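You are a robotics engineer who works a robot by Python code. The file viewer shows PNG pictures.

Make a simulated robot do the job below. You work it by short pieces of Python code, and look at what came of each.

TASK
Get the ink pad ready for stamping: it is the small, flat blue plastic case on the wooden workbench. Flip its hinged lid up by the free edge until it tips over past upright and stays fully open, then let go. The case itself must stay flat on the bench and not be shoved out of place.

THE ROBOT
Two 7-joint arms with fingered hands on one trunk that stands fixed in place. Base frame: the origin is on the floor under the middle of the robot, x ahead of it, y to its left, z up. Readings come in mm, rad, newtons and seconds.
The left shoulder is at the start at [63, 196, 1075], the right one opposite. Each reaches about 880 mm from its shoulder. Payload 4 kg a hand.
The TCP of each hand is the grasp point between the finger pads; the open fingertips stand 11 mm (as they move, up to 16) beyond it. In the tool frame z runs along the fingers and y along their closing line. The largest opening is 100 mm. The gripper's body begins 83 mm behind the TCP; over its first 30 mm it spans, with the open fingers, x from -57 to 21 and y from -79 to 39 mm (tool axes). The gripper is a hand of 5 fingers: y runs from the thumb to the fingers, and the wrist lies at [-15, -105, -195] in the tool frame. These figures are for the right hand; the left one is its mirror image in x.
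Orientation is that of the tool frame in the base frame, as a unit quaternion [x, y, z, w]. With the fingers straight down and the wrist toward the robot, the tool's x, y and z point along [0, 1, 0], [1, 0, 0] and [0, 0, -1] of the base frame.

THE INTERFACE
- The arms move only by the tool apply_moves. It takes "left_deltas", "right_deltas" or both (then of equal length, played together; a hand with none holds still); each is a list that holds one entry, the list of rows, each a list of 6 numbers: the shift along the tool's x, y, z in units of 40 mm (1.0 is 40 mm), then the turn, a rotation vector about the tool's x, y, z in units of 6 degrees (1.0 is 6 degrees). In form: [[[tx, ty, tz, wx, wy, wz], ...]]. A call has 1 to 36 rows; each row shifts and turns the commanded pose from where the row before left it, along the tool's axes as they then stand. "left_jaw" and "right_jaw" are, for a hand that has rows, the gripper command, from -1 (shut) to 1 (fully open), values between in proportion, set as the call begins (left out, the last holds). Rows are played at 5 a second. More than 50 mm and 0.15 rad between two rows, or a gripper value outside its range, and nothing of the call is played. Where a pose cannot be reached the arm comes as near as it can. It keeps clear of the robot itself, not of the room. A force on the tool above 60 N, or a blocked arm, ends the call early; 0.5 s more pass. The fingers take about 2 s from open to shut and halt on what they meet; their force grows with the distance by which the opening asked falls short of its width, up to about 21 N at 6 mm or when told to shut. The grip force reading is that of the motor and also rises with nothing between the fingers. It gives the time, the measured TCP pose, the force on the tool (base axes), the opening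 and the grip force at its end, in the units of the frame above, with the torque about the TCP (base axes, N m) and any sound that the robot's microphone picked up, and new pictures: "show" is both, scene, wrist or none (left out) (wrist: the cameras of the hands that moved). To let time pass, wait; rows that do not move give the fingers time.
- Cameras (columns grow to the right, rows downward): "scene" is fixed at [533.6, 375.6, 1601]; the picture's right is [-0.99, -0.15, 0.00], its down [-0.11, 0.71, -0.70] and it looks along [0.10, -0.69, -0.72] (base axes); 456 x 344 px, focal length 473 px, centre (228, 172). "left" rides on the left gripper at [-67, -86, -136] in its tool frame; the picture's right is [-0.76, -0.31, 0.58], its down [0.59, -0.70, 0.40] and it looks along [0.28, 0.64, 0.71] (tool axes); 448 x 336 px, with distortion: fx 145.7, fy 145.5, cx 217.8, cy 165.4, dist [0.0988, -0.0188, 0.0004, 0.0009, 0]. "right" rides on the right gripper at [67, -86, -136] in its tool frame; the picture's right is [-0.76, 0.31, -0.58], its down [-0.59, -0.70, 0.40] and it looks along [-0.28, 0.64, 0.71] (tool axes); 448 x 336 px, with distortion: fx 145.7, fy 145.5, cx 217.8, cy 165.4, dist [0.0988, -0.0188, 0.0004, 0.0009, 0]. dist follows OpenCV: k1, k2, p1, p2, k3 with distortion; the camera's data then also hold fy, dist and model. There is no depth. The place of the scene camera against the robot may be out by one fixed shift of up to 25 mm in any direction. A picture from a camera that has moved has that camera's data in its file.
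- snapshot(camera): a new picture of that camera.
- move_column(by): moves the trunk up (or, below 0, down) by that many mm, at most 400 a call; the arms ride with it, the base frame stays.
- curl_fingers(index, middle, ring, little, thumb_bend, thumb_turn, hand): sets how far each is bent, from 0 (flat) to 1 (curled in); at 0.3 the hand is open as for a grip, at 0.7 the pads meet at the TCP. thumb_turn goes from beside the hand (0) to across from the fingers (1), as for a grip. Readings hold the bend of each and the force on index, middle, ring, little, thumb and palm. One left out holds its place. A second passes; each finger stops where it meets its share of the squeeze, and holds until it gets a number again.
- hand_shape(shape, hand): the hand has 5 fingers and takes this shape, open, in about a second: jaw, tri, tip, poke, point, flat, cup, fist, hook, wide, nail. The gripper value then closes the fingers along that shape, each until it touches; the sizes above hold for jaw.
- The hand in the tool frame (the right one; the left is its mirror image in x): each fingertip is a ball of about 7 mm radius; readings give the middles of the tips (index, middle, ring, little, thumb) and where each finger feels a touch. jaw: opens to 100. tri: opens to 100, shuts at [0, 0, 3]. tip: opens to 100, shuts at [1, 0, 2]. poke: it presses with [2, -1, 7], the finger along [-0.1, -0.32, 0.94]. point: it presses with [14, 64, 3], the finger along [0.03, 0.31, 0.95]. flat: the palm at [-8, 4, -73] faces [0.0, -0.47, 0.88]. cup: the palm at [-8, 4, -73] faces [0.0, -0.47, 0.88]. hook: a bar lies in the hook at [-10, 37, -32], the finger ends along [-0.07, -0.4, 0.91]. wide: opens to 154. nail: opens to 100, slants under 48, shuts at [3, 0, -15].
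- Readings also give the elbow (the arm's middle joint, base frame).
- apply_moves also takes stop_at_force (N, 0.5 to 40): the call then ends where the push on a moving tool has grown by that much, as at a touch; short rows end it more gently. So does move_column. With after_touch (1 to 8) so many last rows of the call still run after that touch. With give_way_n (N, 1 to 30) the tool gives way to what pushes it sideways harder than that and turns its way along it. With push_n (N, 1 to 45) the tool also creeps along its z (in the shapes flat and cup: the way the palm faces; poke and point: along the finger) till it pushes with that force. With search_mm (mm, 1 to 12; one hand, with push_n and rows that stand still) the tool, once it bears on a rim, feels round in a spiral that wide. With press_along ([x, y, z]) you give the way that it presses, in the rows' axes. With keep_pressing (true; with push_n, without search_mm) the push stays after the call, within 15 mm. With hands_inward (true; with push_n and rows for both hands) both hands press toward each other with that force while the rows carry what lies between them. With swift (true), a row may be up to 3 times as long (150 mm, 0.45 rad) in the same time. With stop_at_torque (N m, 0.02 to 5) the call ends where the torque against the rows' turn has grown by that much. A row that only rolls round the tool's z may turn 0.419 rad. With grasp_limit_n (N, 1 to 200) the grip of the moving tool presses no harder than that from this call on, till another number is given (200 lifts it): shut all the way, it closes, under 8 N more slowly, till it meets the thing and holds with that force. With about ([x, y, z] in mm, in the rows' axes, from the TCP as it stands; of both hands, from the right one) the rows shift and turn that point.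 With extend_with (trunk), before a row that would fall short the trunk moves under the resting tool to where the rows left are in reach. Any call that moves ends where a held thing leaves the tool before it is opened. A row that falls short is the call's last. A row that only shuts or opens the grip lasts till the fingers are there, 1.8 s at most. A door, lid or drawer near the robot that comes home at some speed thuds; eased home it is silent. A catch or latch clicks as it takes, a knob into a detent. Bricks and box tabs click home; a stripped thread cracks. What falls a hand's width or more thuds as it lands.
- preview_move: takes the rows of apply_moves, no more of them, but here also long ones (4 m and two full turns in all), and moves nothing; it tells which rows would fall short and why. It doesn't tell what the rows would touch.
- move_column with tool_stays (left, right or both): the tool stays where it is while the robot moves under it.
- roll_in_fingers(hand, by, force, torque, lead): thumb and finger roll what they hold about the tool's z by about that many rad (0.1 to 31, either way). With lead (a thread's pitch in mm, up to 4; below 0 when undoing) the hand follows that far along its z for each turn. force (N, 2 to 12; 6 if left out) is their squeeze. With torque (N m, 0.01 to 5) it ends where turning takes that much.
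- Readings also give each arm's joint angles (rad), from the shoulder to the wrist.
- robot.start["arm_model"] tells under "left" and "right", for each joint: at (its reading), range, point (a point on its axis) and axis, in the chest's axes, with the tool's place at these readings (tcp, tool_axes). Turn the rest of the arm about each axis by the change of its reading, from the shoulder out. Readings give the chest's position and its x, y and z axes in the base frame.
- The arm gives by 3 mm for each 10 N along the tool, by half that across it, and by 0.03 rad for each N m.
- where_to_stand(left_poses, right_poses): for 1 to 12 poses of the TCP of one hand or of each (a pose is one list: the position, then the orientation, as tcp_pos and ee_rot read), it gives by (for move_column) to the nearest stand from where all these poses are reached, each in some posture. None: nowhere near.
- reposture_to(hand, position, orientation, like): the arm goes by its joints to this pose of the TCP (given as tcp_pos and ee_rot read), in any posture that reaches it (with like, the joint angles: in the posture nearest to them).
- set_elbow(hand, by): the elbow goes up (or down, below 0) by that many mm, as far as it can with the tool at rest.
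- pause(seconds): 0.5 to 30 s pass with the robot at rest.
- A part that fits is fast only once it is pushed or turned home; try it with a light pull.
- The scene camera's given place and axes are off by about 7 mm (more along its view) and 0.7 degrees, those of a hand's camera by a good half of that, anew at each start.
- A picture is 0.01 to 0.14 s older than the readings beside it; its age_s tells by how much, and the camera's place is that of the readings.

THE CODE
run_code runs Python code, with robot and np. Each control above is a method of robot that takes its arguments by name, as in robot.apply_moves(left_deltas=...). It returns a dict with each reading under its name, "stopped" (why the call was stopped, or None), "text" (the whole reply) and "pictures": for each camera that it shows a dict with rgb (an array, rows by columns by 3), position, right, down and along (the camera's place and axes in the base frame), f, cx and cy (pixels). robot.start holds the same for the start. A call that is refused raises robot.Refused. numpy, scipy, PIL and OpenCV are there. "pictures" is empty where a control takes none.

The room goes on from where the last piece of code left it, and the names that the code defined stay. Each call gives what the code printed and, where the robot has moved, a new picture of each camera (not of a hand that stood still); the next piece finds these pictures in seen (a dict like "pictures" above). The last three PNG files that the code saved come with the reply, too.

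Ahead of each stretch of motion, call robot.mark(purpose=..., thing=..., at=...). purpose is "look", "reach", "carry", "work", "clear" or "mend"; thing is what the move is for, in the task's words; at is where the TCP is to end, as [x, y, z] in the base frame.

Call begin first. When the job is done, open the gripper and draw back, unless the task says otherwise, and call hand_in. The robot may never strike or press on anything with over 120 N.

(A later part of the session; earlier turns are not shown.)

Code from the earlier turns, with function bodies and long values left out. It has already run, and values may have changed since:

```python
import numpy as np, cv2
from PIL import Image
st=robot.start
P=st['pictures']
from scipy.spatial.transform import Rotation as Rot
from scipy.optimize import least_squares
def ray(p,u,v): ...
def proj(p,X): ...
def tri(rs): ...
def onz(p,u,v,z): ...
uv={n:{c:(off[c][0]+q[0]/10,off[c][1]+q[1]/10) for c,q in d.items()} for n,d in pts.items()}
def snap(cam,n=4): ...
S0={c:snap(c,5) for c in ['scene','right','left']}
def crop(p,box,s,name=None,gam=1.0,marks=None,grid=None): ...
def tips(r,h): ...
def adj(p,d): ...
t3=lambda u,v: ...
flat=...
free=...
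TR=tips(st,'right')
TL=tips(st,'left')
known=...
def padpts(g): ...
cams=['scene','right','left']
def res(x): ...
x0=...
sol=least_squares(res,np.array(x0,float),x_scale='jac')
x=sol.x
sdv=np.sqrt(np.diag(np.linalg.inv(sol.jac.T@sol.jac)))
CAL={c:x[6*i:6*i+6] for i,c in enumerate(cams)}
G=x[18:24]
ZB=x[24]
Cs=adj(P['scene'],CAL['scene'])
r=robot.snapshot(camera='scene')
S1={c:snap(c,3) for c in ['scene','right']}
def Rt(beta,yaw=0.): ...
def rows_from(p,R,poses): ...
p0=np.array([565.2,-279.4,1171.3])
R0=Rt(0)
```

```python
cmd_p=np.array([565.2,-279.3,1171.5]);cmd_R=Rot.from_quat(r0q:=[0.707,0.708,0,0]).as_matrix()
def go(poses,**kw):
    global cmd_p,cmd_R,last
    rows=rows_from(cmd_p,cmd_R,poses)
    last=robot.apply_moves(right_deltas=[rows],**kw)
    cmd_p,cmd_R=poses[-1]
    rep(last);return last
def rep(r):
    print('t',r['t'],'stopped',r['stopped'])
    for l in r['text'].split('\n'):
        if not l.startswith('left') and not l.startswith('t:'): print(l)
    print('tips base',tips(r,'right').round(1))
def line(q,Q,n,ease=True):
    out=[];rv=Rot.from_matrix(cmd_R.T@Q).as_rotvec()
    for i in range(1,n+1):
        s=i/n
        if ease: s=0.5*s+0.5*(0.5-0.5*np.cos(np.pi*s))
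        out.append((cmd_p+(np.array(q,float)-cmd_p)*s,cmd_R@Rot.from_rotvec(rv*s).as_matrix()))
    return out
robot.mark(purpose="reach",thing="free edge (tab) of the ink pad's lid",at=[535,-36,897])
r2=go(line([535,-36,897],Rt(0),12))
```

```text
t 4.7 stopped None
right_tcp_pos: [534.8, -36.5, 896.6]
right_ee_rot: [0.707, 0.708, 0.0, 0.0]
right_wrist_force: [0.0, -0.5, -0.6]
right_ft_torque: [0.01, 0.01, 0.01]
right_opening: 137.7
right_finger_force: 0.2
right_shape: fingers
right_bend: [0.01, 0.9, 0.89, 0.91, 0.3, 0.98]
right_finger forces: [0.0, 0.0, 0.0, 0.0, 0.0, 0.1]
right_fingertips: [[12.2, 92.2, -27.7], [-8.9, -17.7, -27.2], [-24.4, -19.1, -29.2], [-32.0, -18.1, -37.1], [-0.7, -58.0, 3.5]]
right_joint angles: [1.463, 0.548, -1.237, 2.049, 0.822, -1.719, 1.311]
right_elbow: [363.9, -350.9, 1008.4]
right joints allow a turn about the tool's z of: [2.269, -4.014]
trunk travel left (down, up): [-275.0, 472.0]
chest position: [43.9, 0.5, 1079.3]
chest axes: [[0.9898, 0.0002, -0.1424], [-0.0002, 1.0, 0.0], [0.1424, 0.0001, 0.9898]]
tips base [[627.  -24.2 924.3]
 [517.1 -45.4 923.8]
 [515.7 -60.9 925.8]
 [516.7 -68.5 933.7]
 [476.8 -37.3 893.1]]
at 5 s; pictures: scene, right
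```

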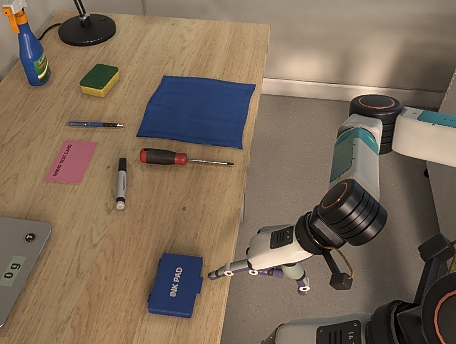

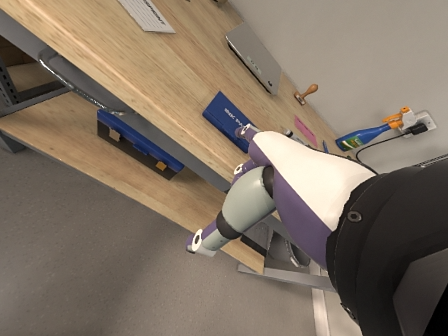

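```python
S2={c:snap(c,4) for c in ['scene','right','left']}
C2={c:adj(S2[c],CAL[c]) for c in S2}
print({c:S2[c]['position'] for c in S2})
T2=tips(r2,'right')
model=np.array(list(padpts(G).values())+[[647.2,-37,892.2],[647.2,-6,892.2],[654.4,32.1,877.1],[655.2,-76.6,877.1],T2[0]])
crop(S2['scene'],(140,240,260,325),9,'a.png',0.65,proj(C2['scene'],model))
crop(S2['right'],(190,80,280,170),12,'b.png',0.65,proj(C2['right'],model))
crop(S2['left'],(265,70,400,180),8,'c.png',0.65,proj(C2['left'],model))
```

```text
{'scene': array([ 533.6,  375.6, 1601. ]), 'right': array([ 448.9,   31.1, 1033.1]), 'left': array([ 401.9,  127. , 1240.9])}
at 5 s; pictures: a.png, b.png, c.png
```

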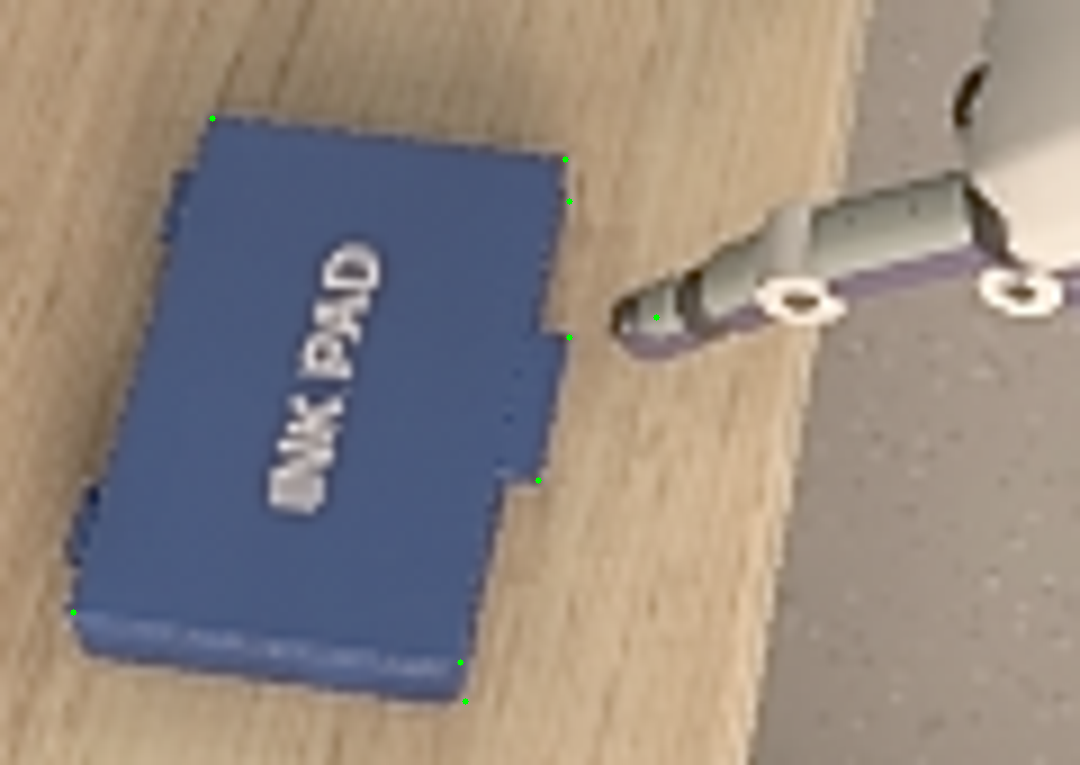

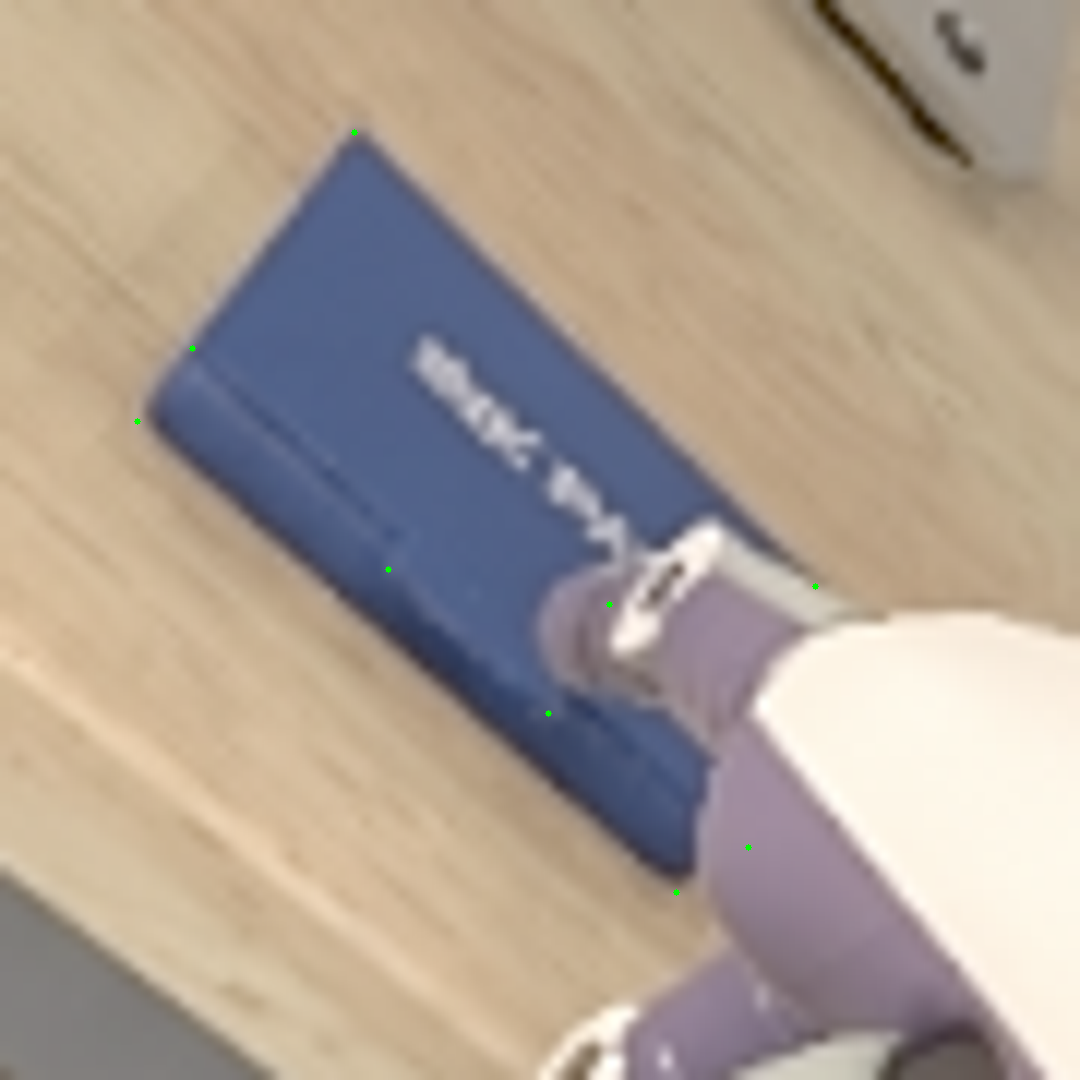

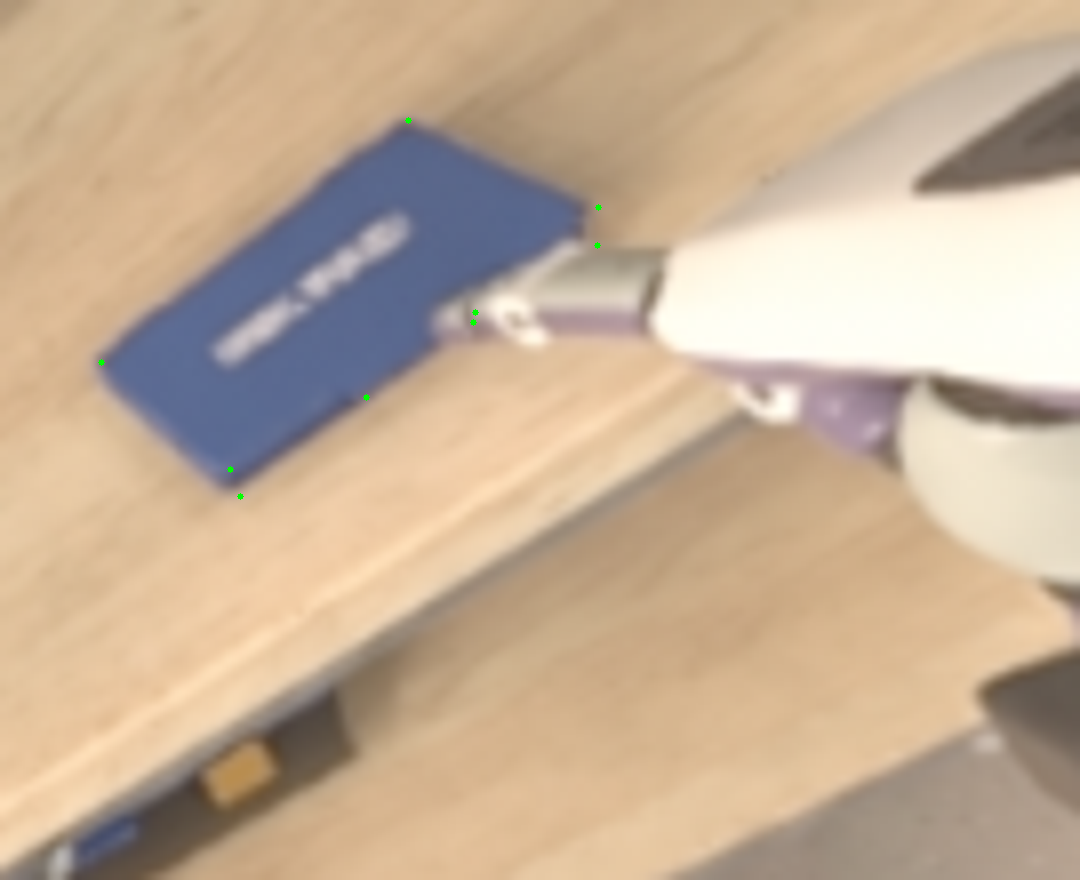

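```python
TIP=np.array([12.2,92.2,-27.7]);R=Rt(0)
tcp_for=lambda c,R=Rt(0):np.array(c,float)-R@TIP
path=[]
a=cmd_p+R@TIP;b=np.array([633.5,-22.0,889.5])
for i in range(1,8): path.append(a+(b-a)*i/7)
for i in range(1,11): path.append(b+np.array([0,0,-1.0*i]))
robot.mark(purpose="reach",thing="free edge (tab) of the ink pad's lid",at=[float(v) for v in tcp_for([633.5,-22,884])])
r3=go([(tcp_for(c),R) for c in path],stop_at_force=1.5)
```

```text
t 7.8 stopped stopped in row 13 (right hand): the force on the tool changed by as much as was asked; the commanded pose now lies on the row's line, as far along as the tool got
right_tcp_pos: [540.4, -33.7, 859.3]
right_ee_rot: [0.707, 0.708, 0.001, 0.001]
right_wrist_force: [-0.1, 0.0, 0.5]
right_ft_torque: [0.0, -0.03, 0.02]
right_opening: 139.4
right_finger_force: 0.0
right_shape: fingers
right_bend: [0.0, 0.9, 0.89, 0.91, 0.3, 0.98]
right_finger forces: [0.0, 0.0, 0.0, 0.0, 0.0, 0.0]
right_fingertips: [[12.1, 92.9, -28.7], [-8.9, -17.7, -27.2], [-24.4, -19.1, -29.2], [-32.0, -18.1, -37.1], [-0.7, -58.0, 3.5]]
right_joint angles: [1.398, 0.548, -1.278, 2.025, 0.738, -1.658, 1.311]
right_elbow: [356.4, -347.8, 988.0]
right joints allow a turn about the tool's z of: [2.269, -4.014]
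trunk travel left (down, up): [-276.0, 471.0]
chest position: [43.6, 0.4, 1079.3]
chest axes: [[0.9898, 0.0, -0.1423], [0.0, 1.0, 0.0], [0.1423, 0.0, 0.9898]]
stopped in row 13 (right hand): the force on the tool changed by as much as was asked; the commanded pose now lies on the row's line, as far along as the tool got
tips base [[633.2 -21.5 888.3]
 [522.6 -42.6 886.4]
 [521.3 -58.1 888.4]
 [522.2 -65.7 896.3]
 [482.4 -34.5 855.6]]
at 8 s; pictures: scene, right
```

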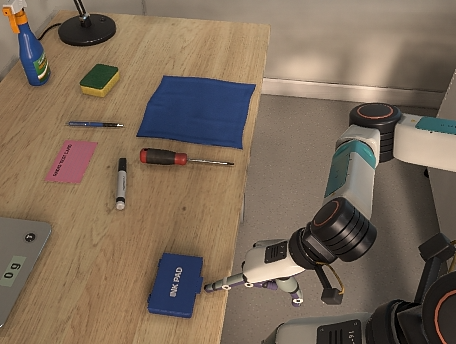

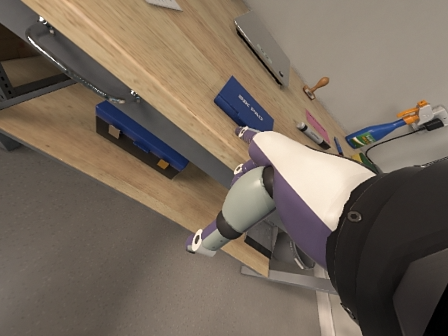

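```python
S3={c:snap(c,6) for c in ['scene','right','left']}
C3={c:adj(S3[c],CAL[c]) for c in S3}
print({c:S3[c]['position'] for c in S3})
T3=tips(r3,'right')
model[-1]=T3[0]
crop(S3['scene'],(185,268,235,308),20,'a.png',0.65,proj(C3['scene'],model))
crop(S3['right'],(205,70,285,150),13,'b.png',0.65,proj(C3['right'],model))
crop(S3['left'],(290,85,360,145),15,'c.png',0.65,proj(C3['left'],model))
```

```text
{'scene': array([ 533.6,  375.6, 1601. ]), 'right': array([456.7,  32.6, 995.3]), 'left': array([ 400.8,  126. , 1240.5])}
at 8 s; pictures: a.png, b.png, c.png
```

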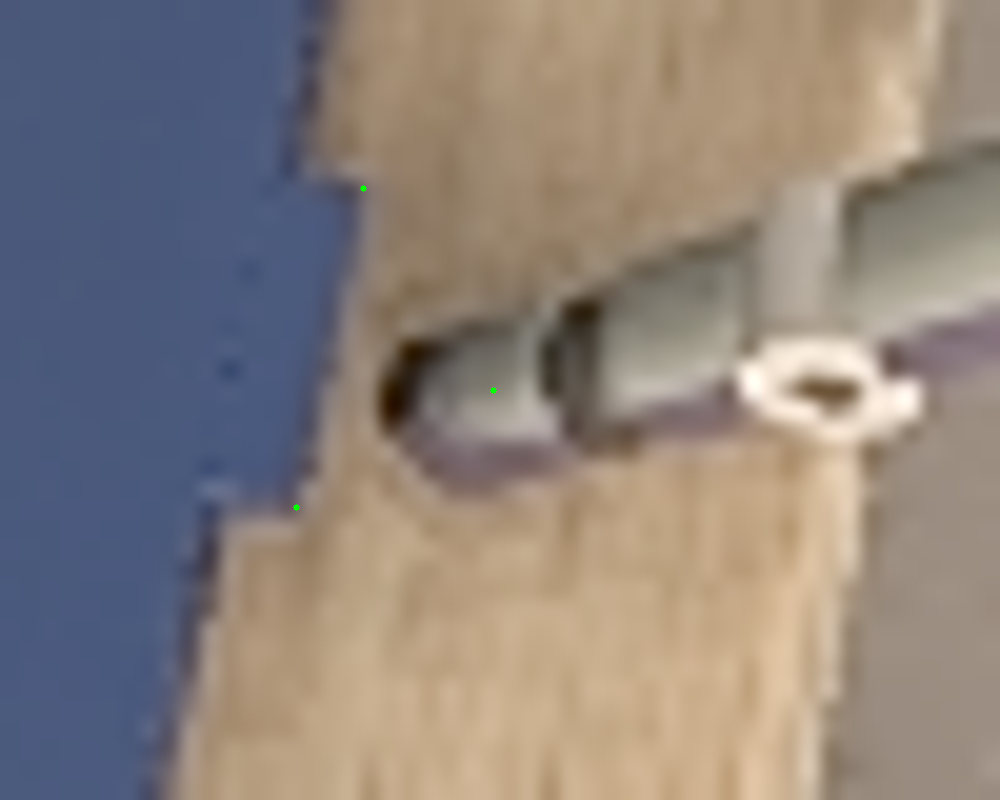

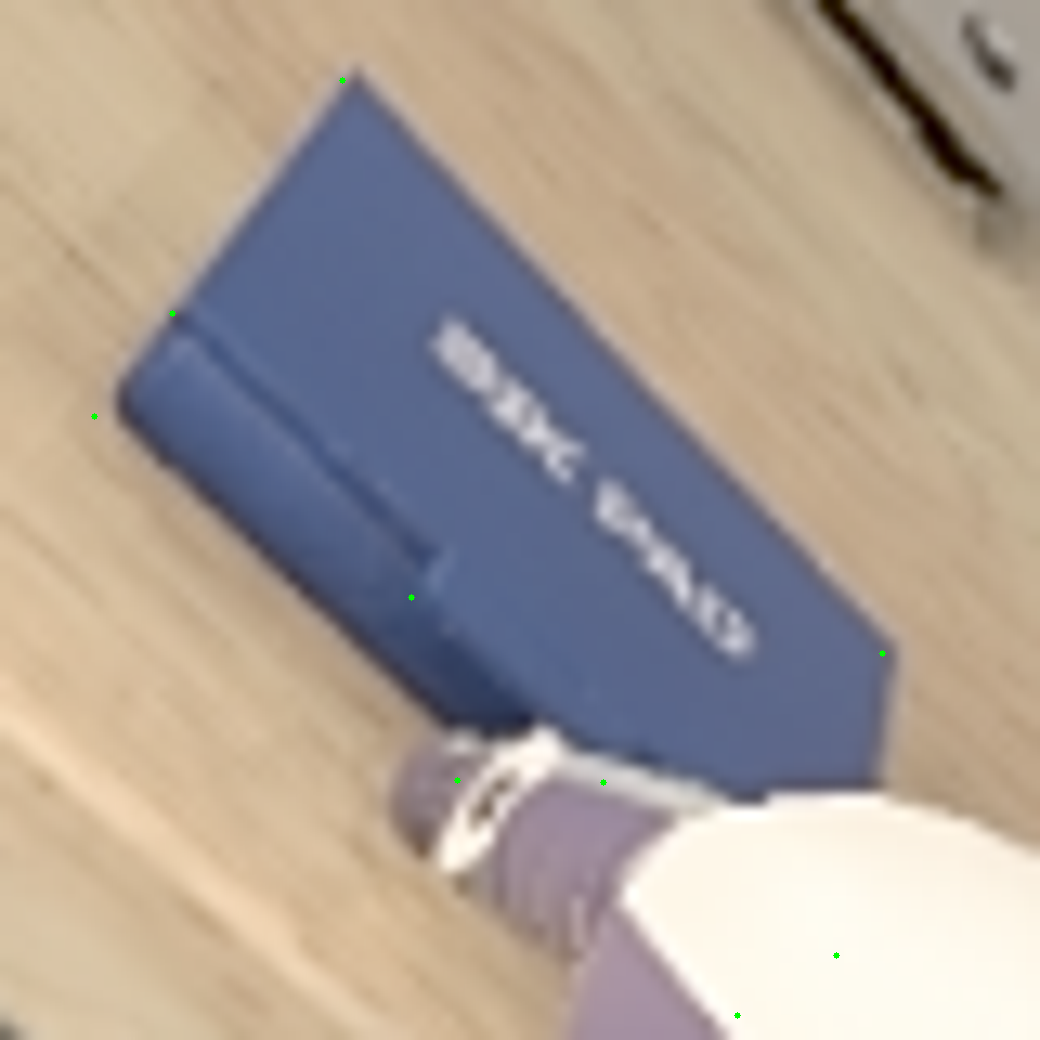

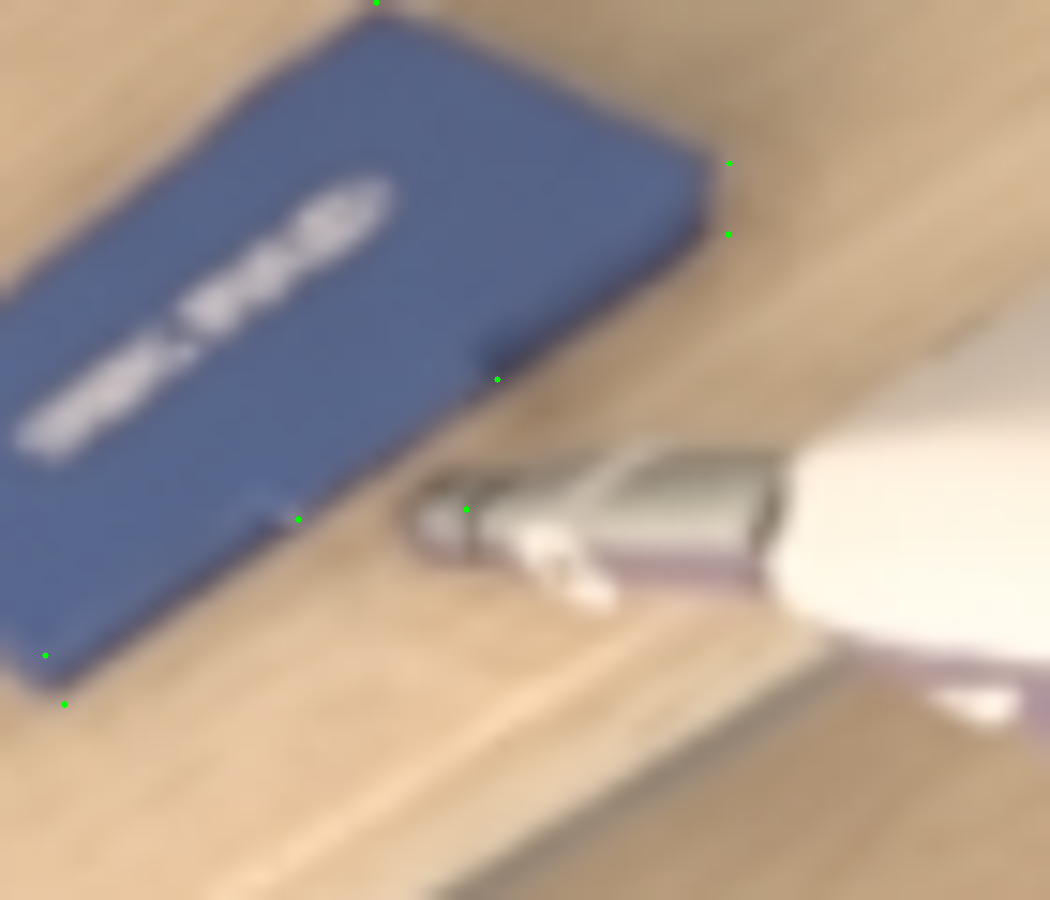

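```python
TIP=np.array(r3['right_fingertips'][0]);cmd_p=np.array(r3['right_tcp_pos'],float);cmd_R=Rt(0)
c0=cmd_p+R@TIP;print(c0)
path=[c0+np.array(d) for d in [(2.5,-0.2,-0.6),(5,-0.3,-0.7),(7,-0.3,-0.7)]]
robot.mark(purpose="reach",thing="free edge (tab) of the ink pad's lid",at=[float(v) for v in tcp_for(path[-1])])
r4=go([(tcp_for(c),R) for c in path],stop_at_force=3)
S4={c:snap(c,4) for c in ['scene','right']}
C4={c:adj(S4[c],CAL[c]) for c in S4}
model[-1]=tips(r4,'right')[0]
crop(S4['scene'],(185,268,235,308),20,'a.png',0.65,proj(C4['scene'],model))
crop(S4['right'],(205,70,285,150),13,'b.png',0.65,proj(C4['right'],model))
```

```text
[633.3 -21.6 888. ]
t 9.0 stopped None
right_tcp_pos: [548.5, -35.4, 858.4]
right_ee_rot: [0.707, 0.708, 0.0, 0.0]
right_wrist_force: [-0.3, -0.2, 1.4]
right_ft_torque: [-0.01, -0.05, -0.02]
right_opening: 139.3
right_finger_force: 0.6
right_shape: fingers
right_bend: [0.0, 0.9, 0.89, 0.91, 0.3, 0.98]
right_finger forces: [0.7, 0.0, 0.0, 0.0, 0.0, 0.0]
right_fingertips: [[10.6, 92.8, -29.0], [-8.9, -17.7, -27.2], [-24.4, -19.1, -29.2], [-32.0, -18.1, -37.1], [-0.7, -58.0, 3.5]]
right_touch: [[11.2, 93.4, -22.8], -, -, -, -]
right_joint angles: [1.4, 0.545, -1.276, 1.997, 0.74, -1.644, 1.295]
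right_elbow: [357.3, -348.1, 987.2]
right joints allow a turn about the tool's z of: [1.92, -3.84]
trunk travel left (down, up): [-276.0, 471.0]
chest position: [43.7, 0.5, 1079.3]
chest axes: [[0.9898, 0.0, -0.1423], [0.0, 1.0, -0.0001], [0.1423, 0.0001, 0.9898]]
tips base [[641.3 -24.7 887.4]
 [530.8 -44.3 885.6]
 [529.4 -59.8 887.6]
 [530.4 -67.4 895.5]
 [490.5 -36.2 854.9]]
at 9 s; pictures: scene, right, a.png, b.png
```

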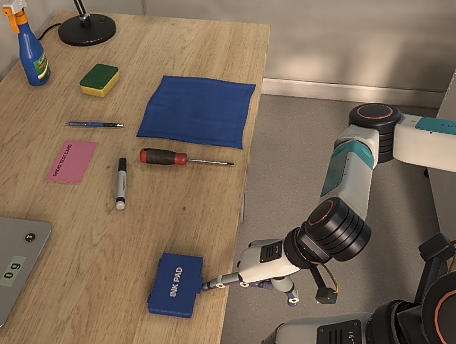

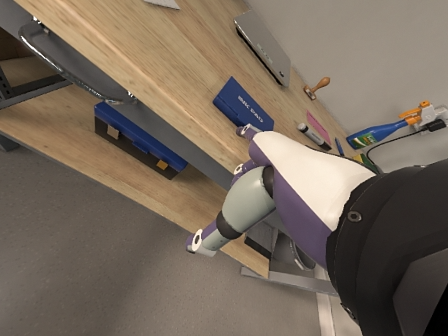

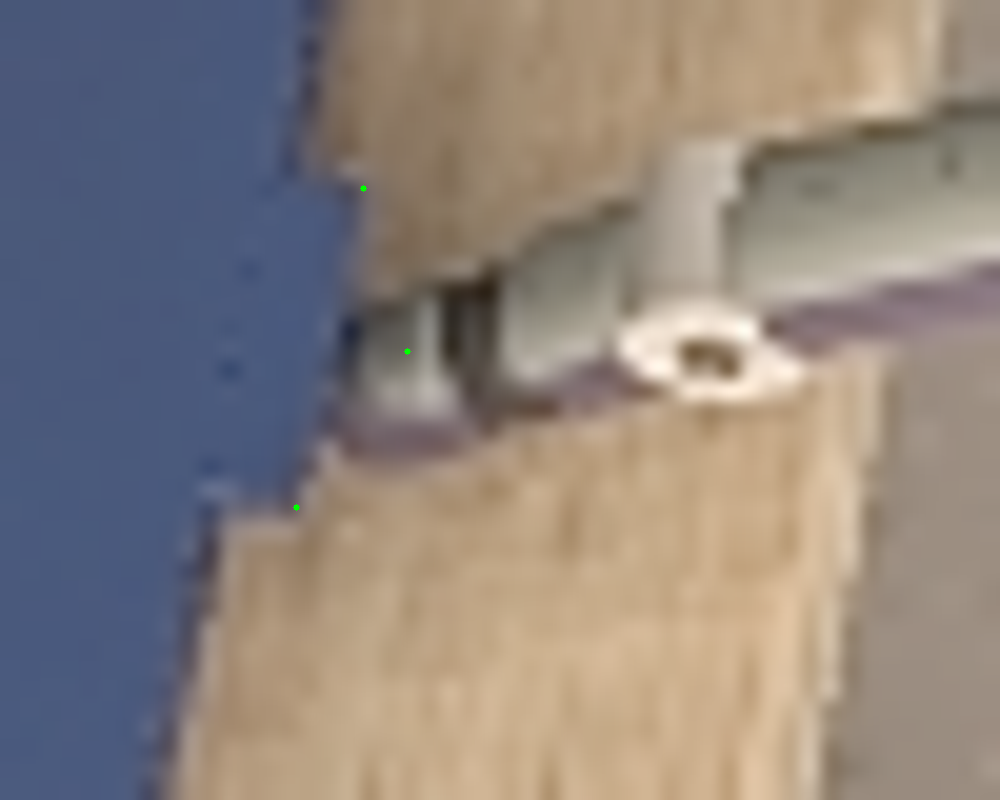

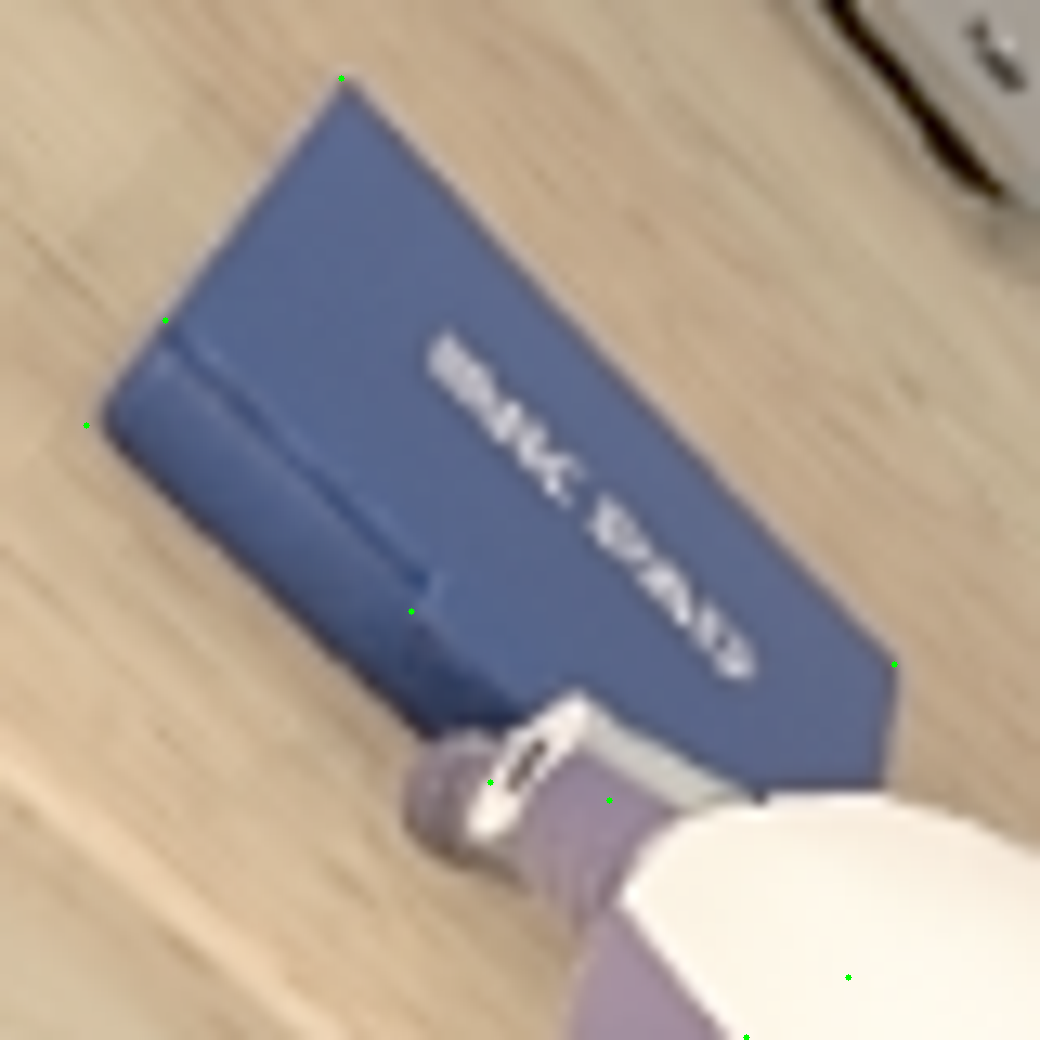

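```python
c_now=cmd_p+R@TIP      # commanded place of the fingertip's middle
H=np.array([c_now[0]+5+82,c_now[1],892.5]);RAD=82.
def ball(th):
    t=np.radians(th)
    phi=np.radians(min(45.5+th*2.0,60) if th<30 else 90-th)
    roll=7*np.radians(max(th-30,0))
    E=H+(RAD-roll)*np.array([-np.cos(t),0,np.sin(t)])
    return E-7.1*np.array([np.cos(phi),0,np.sin(phi)])
print(c_now,ball(0),[ball(t).round(1) for t in (2,5,9,14,20,26,30,60,90,105)])
robot.mark(purpose="work",thing="ink pad's lid",at=[float(v) for v in tcp_for(ball(30))])
r5=go([(tcp_for(ball(t)),R) for t in (1.5,3.5,6,9,13,17,21.5,26,30)],stop_at_force=4)
S5={c:snap(c,4) for c in ['scene','right']}
C5={c:adj(S5[c],CAL[c]) for c in S5}
model[-1]=tips(r5,'right')[0]
crop(S5['scene'],(135,230,255,330),9,'a.png',0.65,proj(C5['scene'],model))
crop(S5['right'],(180,70,290,170),10,'b.png',0.65,proj(C5['right'],model))
```

```text
[640.3 -21.9 887.3] [640.324 -21.9   887.436] [array([640.7, -21.9, 890. ]), array([641.6, -21.9, 893.8]), array([642.8, -21.9, 899.2]), array([644.2, -21.9, 906.2]), array([646.7, -21.9, 914.4]), array([650. , -21.9, 922.3]), array([652.7, -21.9, 927.4]), array([682. , -21.9, 956.8]), array([720.2, -21.9, 967.2]), array([739.3, -21.9, 964.7])]
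t 11.4 stopped None
right_tcp_pos: [561.6, -32.9, 898.3]
right_ee_rot: [0.707, 0.708, 0.0, 0.0]
right_wrist_force: [0.2, 0.6, -0.7]
right_ft_torque: [0.0, 0.0, 0.01]
right_opening: 138.7
right_finger_force: 0.2
right_shape: fingers
right_bend: [0.0, 0.9, 0.89, 0.91, 0.3, 0.98]
right_finger forces: [0.1, 0.0, 0.0, 0.0, 0.0, 0.0]
right_fingertips: [[12.3, 92.2, -27.4], [-8.9, -17.7, -27.2], [-24.4, -19.1, -29.2], [-32.0, -18.1, -37.1], [-0.7, -58.0, 3.5]]
right_joint angles: [1.461, 0.522, -1.22, 1.953, 0.81, -1.682, 1.244]
right_elbow: [367.4, -342.0, 1008.7]
right joints allow a turn about the tool's z of: [2.269, -3.84]
trunk travel left (down, up): [-276.0, 471.0]
chest position: [43.7, 0.5, 1079.3]
chest axes: [[0.9898, 0.0, -0.1424], [0.0, 1.0, -0.0001], [0.1424, 0.0001, 0.9898]]
tips base [[653.8 -20.5 925.7]
 [543.9 -41.8 925.5]
 [542.5 -57.3 927.5]
 [543.5 -64.9 935.4]
 [503.6 -33.7 894.8]]
at 11 s; pictures: scene, right, a.png, b.png
```

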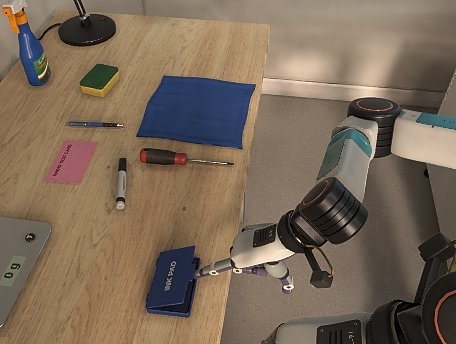

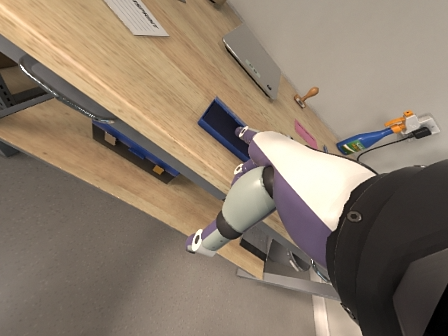

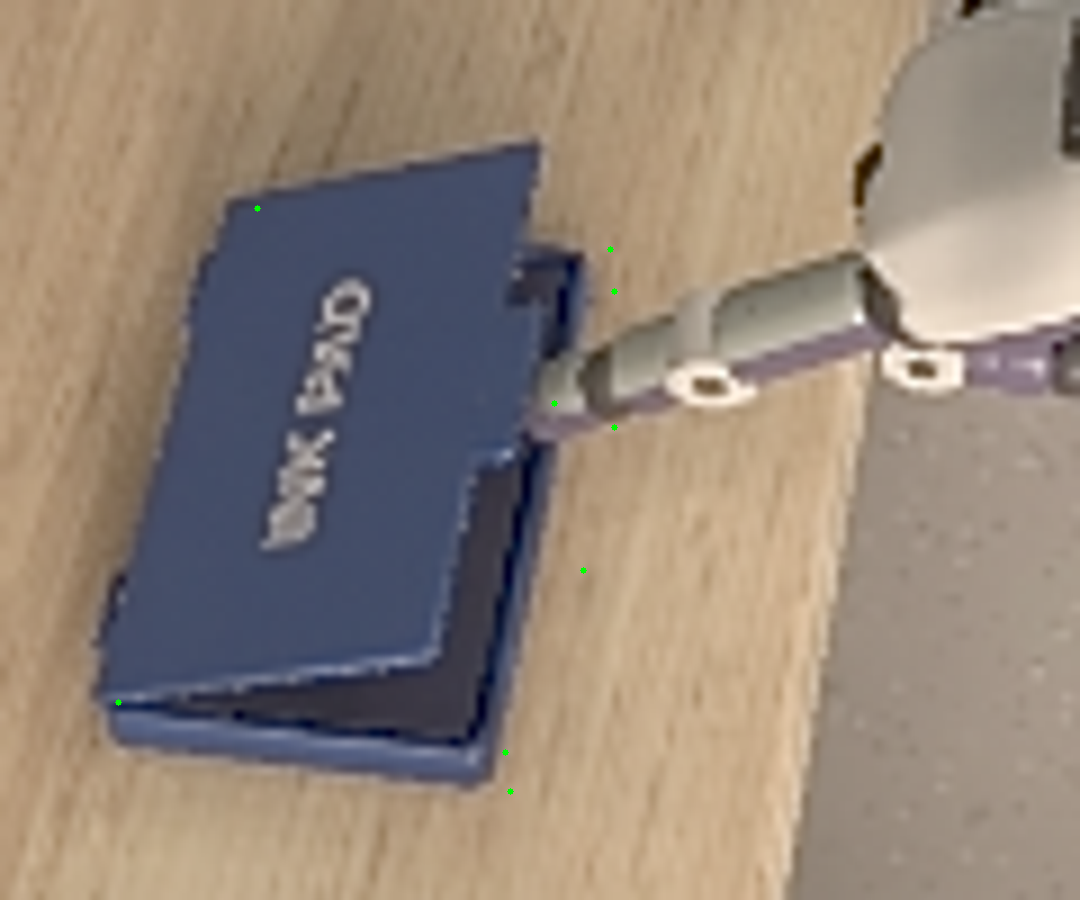

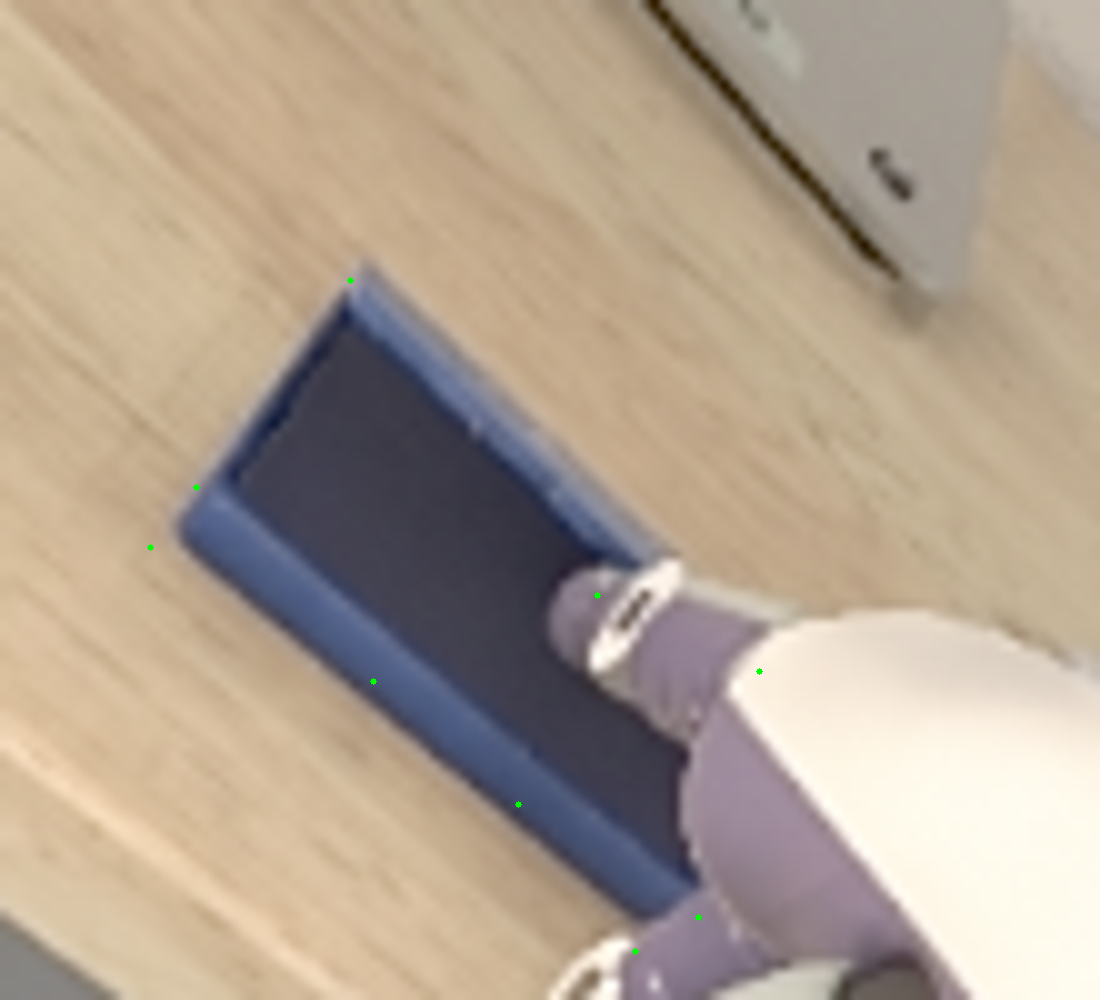

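```python
Cs=C5['scene']
f9=lambda u,v:(135+u/9,230+v/9)
obs={'front-':f9(541,141),'front+':f9(434,656),'back+':f9(99,695),'back-':f9(228,202)}
def lidpts(g,th,dx,dy,dyaw,hx,hz,extra=None):
    # g: closed model; hinge hx behind the lid's back edge, hz below the lid's top
    cx,cy,zt,yaw,Lx,Ly=g;out={}
    loc={'back-':(Lx/2,-Ly/2,0),'front-':(-Lx/2,-Ly/2,0),'front+':(-Lx/2,Ly/2,0),'back+':(Lx/2,Ly/2,0),'tab-':(-Lx/2-7.6,-15.5,0),'tab+':(-Lx/2-7.6,15.5,0)}
    h=np.array([Lx/2+hx,0,-hz]);Ry=Rot.from_euler('y',th,degrees=True).as_matrix();Rz=Rot.from_euler('z',yaw+dyaw).as_matrix()
    for n,v in loc.items(): out[n]=np.array([cx+dx,cy+dy,zt])+Rz@(h+Ry@(np.array(v)-h))
    return out
for hx,hz in [(0,2),(1.5,2.5),(2,4)]:
    f=lambda z:np.concatenate([proj(Cs,lidpts(G,*z,hx,hz)[n])[0]-obs[n] for n in obs])
    s=least_squares(f,[30,3,0,0]);print(hx,hz,s.x,s.fun.round(2));print({k:v.round(1) for k,v in lidpts(G,*s.x,hx,hz).items()})
def rect(p,z,x0=625,x1=835,y0=-100,y1=60,s=5):
    xs=np.arange(x1,x0,-1/s);ys=np.arange(y1,y0,-1/s);Y,X=np.meshgrid(ys,xs)
    q=proj(p,np.stack([X.ravel(),Y.ravel(),np.full(X.size,z)],1)).reshape(*X.shape,2).astype(np.float32)-0.5
    a=np.clip(255*(np.asarray(p['rgb'],float)/255)**0.65,0,255).astype(np.uint8)
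    im=cv2.remap(a,q[...,0],q[...,1],cv2.INTER_CUBIC)
    for xx in range(int(np.ceil(x0/10))*10,x1,10):
        cv2.line(im,(0,int((x1-xx)*s)),(25,int((x1-xx)*s)),(255,255,0),1);cv2.putText(im,str(xx),(27,int((x1-xx)*s)+4),0,0.4,(255,255,0),1)
    return im
A=rect(adj(S0['scene'],CAL['scene']),882,x1=750,s=4);B=rect(Cs,882,x1=750,s=4)
Image.fromarray(np.hstack([A,B])).save('a.png')
crop(S5['scene'],(175,250,225,295),20,'b.png',0.65,proj(Cs,[tips(r5,'right')[0]]+list(lidpts(G,*s.x,2,4).values())))
```

```text
0 2 [25.244  4.113 -1.344  0.017] [-0.09  0.44  0.11 -0.49 -0.14  0.12  0.12  0.01]
{'back-': array([733. , -76.8, 892. ]), 'front-': array([667.9, -78.4, 922.7]), 'front+': array([665.4,  30.3, 922.7]), 'back+': array([730.5,  31.9, 892. ]), 'tab-': array([660.2, -39.7, 926. ]), 'tab+': array([659.4,  -8.7, 926. ])}
1.5 2.5 [25.271  3.608 -1.003  0.016] [-0.07  0.4   0.11 -0.47 -0.16  0.14  0.12 -0.01]
{'back-': array([732.9, -76.5, 892.6]), 'front-': array([667.8, -78. , 923.3]), 'front+': array([665.3,  30.7, 923.3]), 'back+': array([730.3,  32.2, 892.6]), 'tab-': array([660. , -39.3, 926.6]), 'tab+': array([659.3,  -8.3, 926.6])}
2 4 [25.274  2.903 -0.979  0.016] [-0.07  0.4   0.11 -0.47 -0.16  0.15  0.12 -0.01]
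{'back-': array([732.8, -76.4, 892.7]), 'front-': array([667.8, -78. , 923.4]), 'front+': array([665.2,  30.7, 923.4]), 'back+': array([730.3,  32.2, 892.7]), 'tab-': array([660. , -39.3, 926.7]), 'tab+': array([659.3,  -8.3, 926.7])}
at 11 s; pictures: a.png, b.png
```

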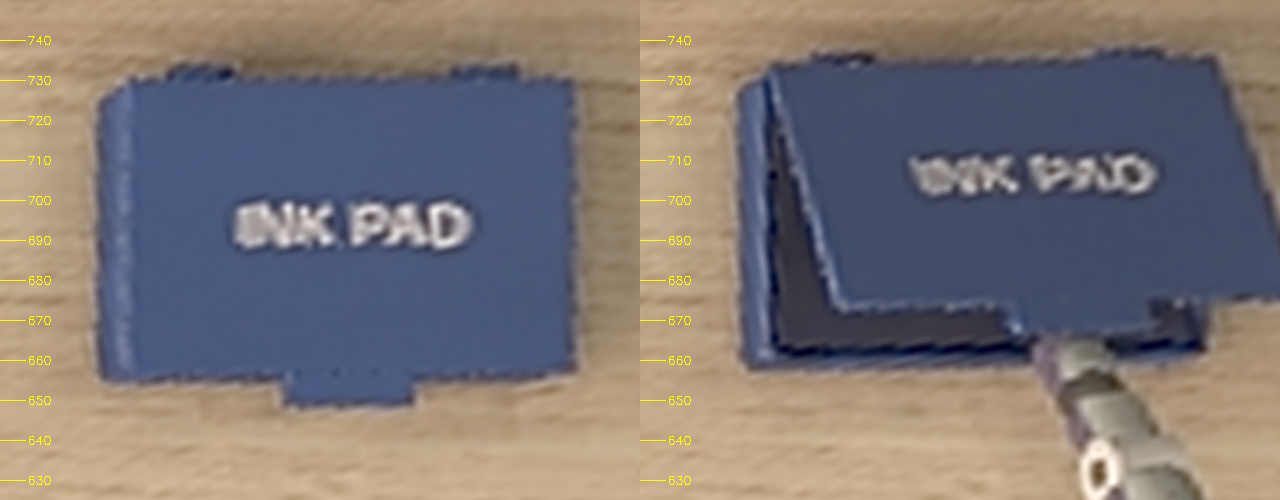

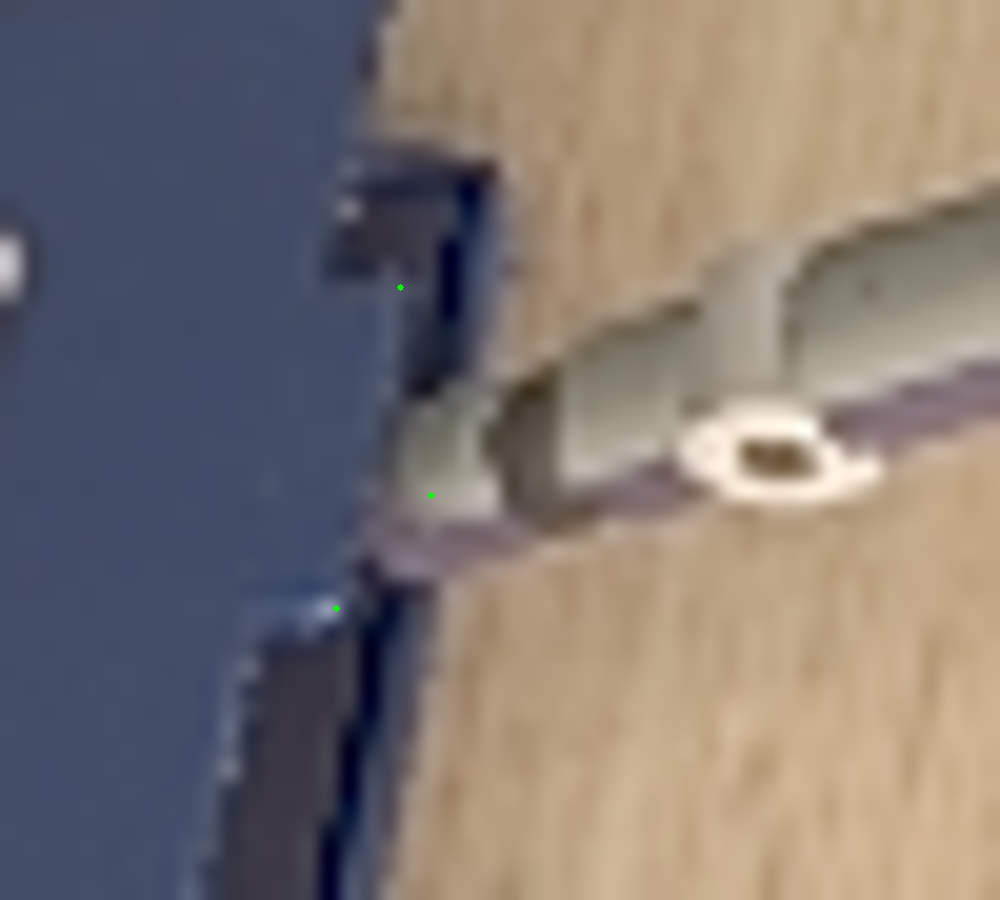

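```python
p_start=cmd_p.copy();th0=26.2;r0=76.5
def dN(th):
    rr=r0-2.0*np.clip((th-55)/40,0,1)
    t,t0=np.radians([th,th0])
    return np.array([-rr*np.cos(t)+r0*np.cos(t0),0,rr*np.sin(t)-r0*np.sin(t0)])
ths=[29,33,38,43,48,53,58,63,68,73,78,83,88,92,96,99]
robot.mark(purpose="work",thing="ink pad's lid",at=[float(v) for v in p_start+dN(ths[-1])])
r6=go([(p_start+dN(t),R) for t in ths])
S6={c:snap(c,4) for c in ['scene','right','left']}
C6={c:adj(S6[c],CAL[c]) for c in S6}
model[-1]=tips(r6,'right')[0]
crop(S6['scene'],(95,220,235,330),8,'a.png',0.65,proj(C6['scene'],model))
crop(S6['right'],(170,80,290,220),7,'b.png',0.65,proj(C6['right'],model))
crop(S6['left'],(250,50,370,150),9,'c.png',0.65,proj(C6['left'],model))
```

```text
t 15.0 stopped None
right_tcp_pos: [641.4, -33.0, 939.4]
right_ee_rot: [0.707, 0.708, 0.0, 0.0]
right_wrist_force: [-0.7, 0.0, -0.4]
right_ft_torque: [-0.01, -0.01, -0.01]
right_opening: 138.7
right_finger_force: 0.0
right_shape: fingers
right_bend: [0.0, 0.9, 0.89, 0.91, 0.3, 0.98]
right_finger forces: [0.0, 0.0, 0.1, 0.0, 0.0, 0.0]
right_fingertips: [[12.3, 92.2, -27.4], [-8.9, -17.7, -27.2], [-24.4, -19.1, -29.2], [-32.0, -18.1, -37.1], [-0.7, -58.0, 3.5]]
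right_joint angles: [1.567, 0.426, -1.194, 1.623, 0.866, -1.588, 1.049]
right_elbow: [385.5, -311.2, 1038.6]
right joints allow a turn about the tool's z of: [1.92, -2.094]
trunk travel left (down, up): [-276.0, 471.0]
chest position: [42.8, 0.9, 1078.2]
chest axes: [[0.9897, 0.0, -0.1434], [0.0, 1.0, -0.0001], [0.1434, 0.0001, 0.9897]]
tips base [[733.6 -20.6 966.8]
 [623.7 -41.9 966.6]
 [622.3 -57.4 968.6]
 [623.3 -65.  976.5]
 [583.4 -33.8 935.9]]
at 15 s; pictures: scene, right, a.png, b.png, c.png
```

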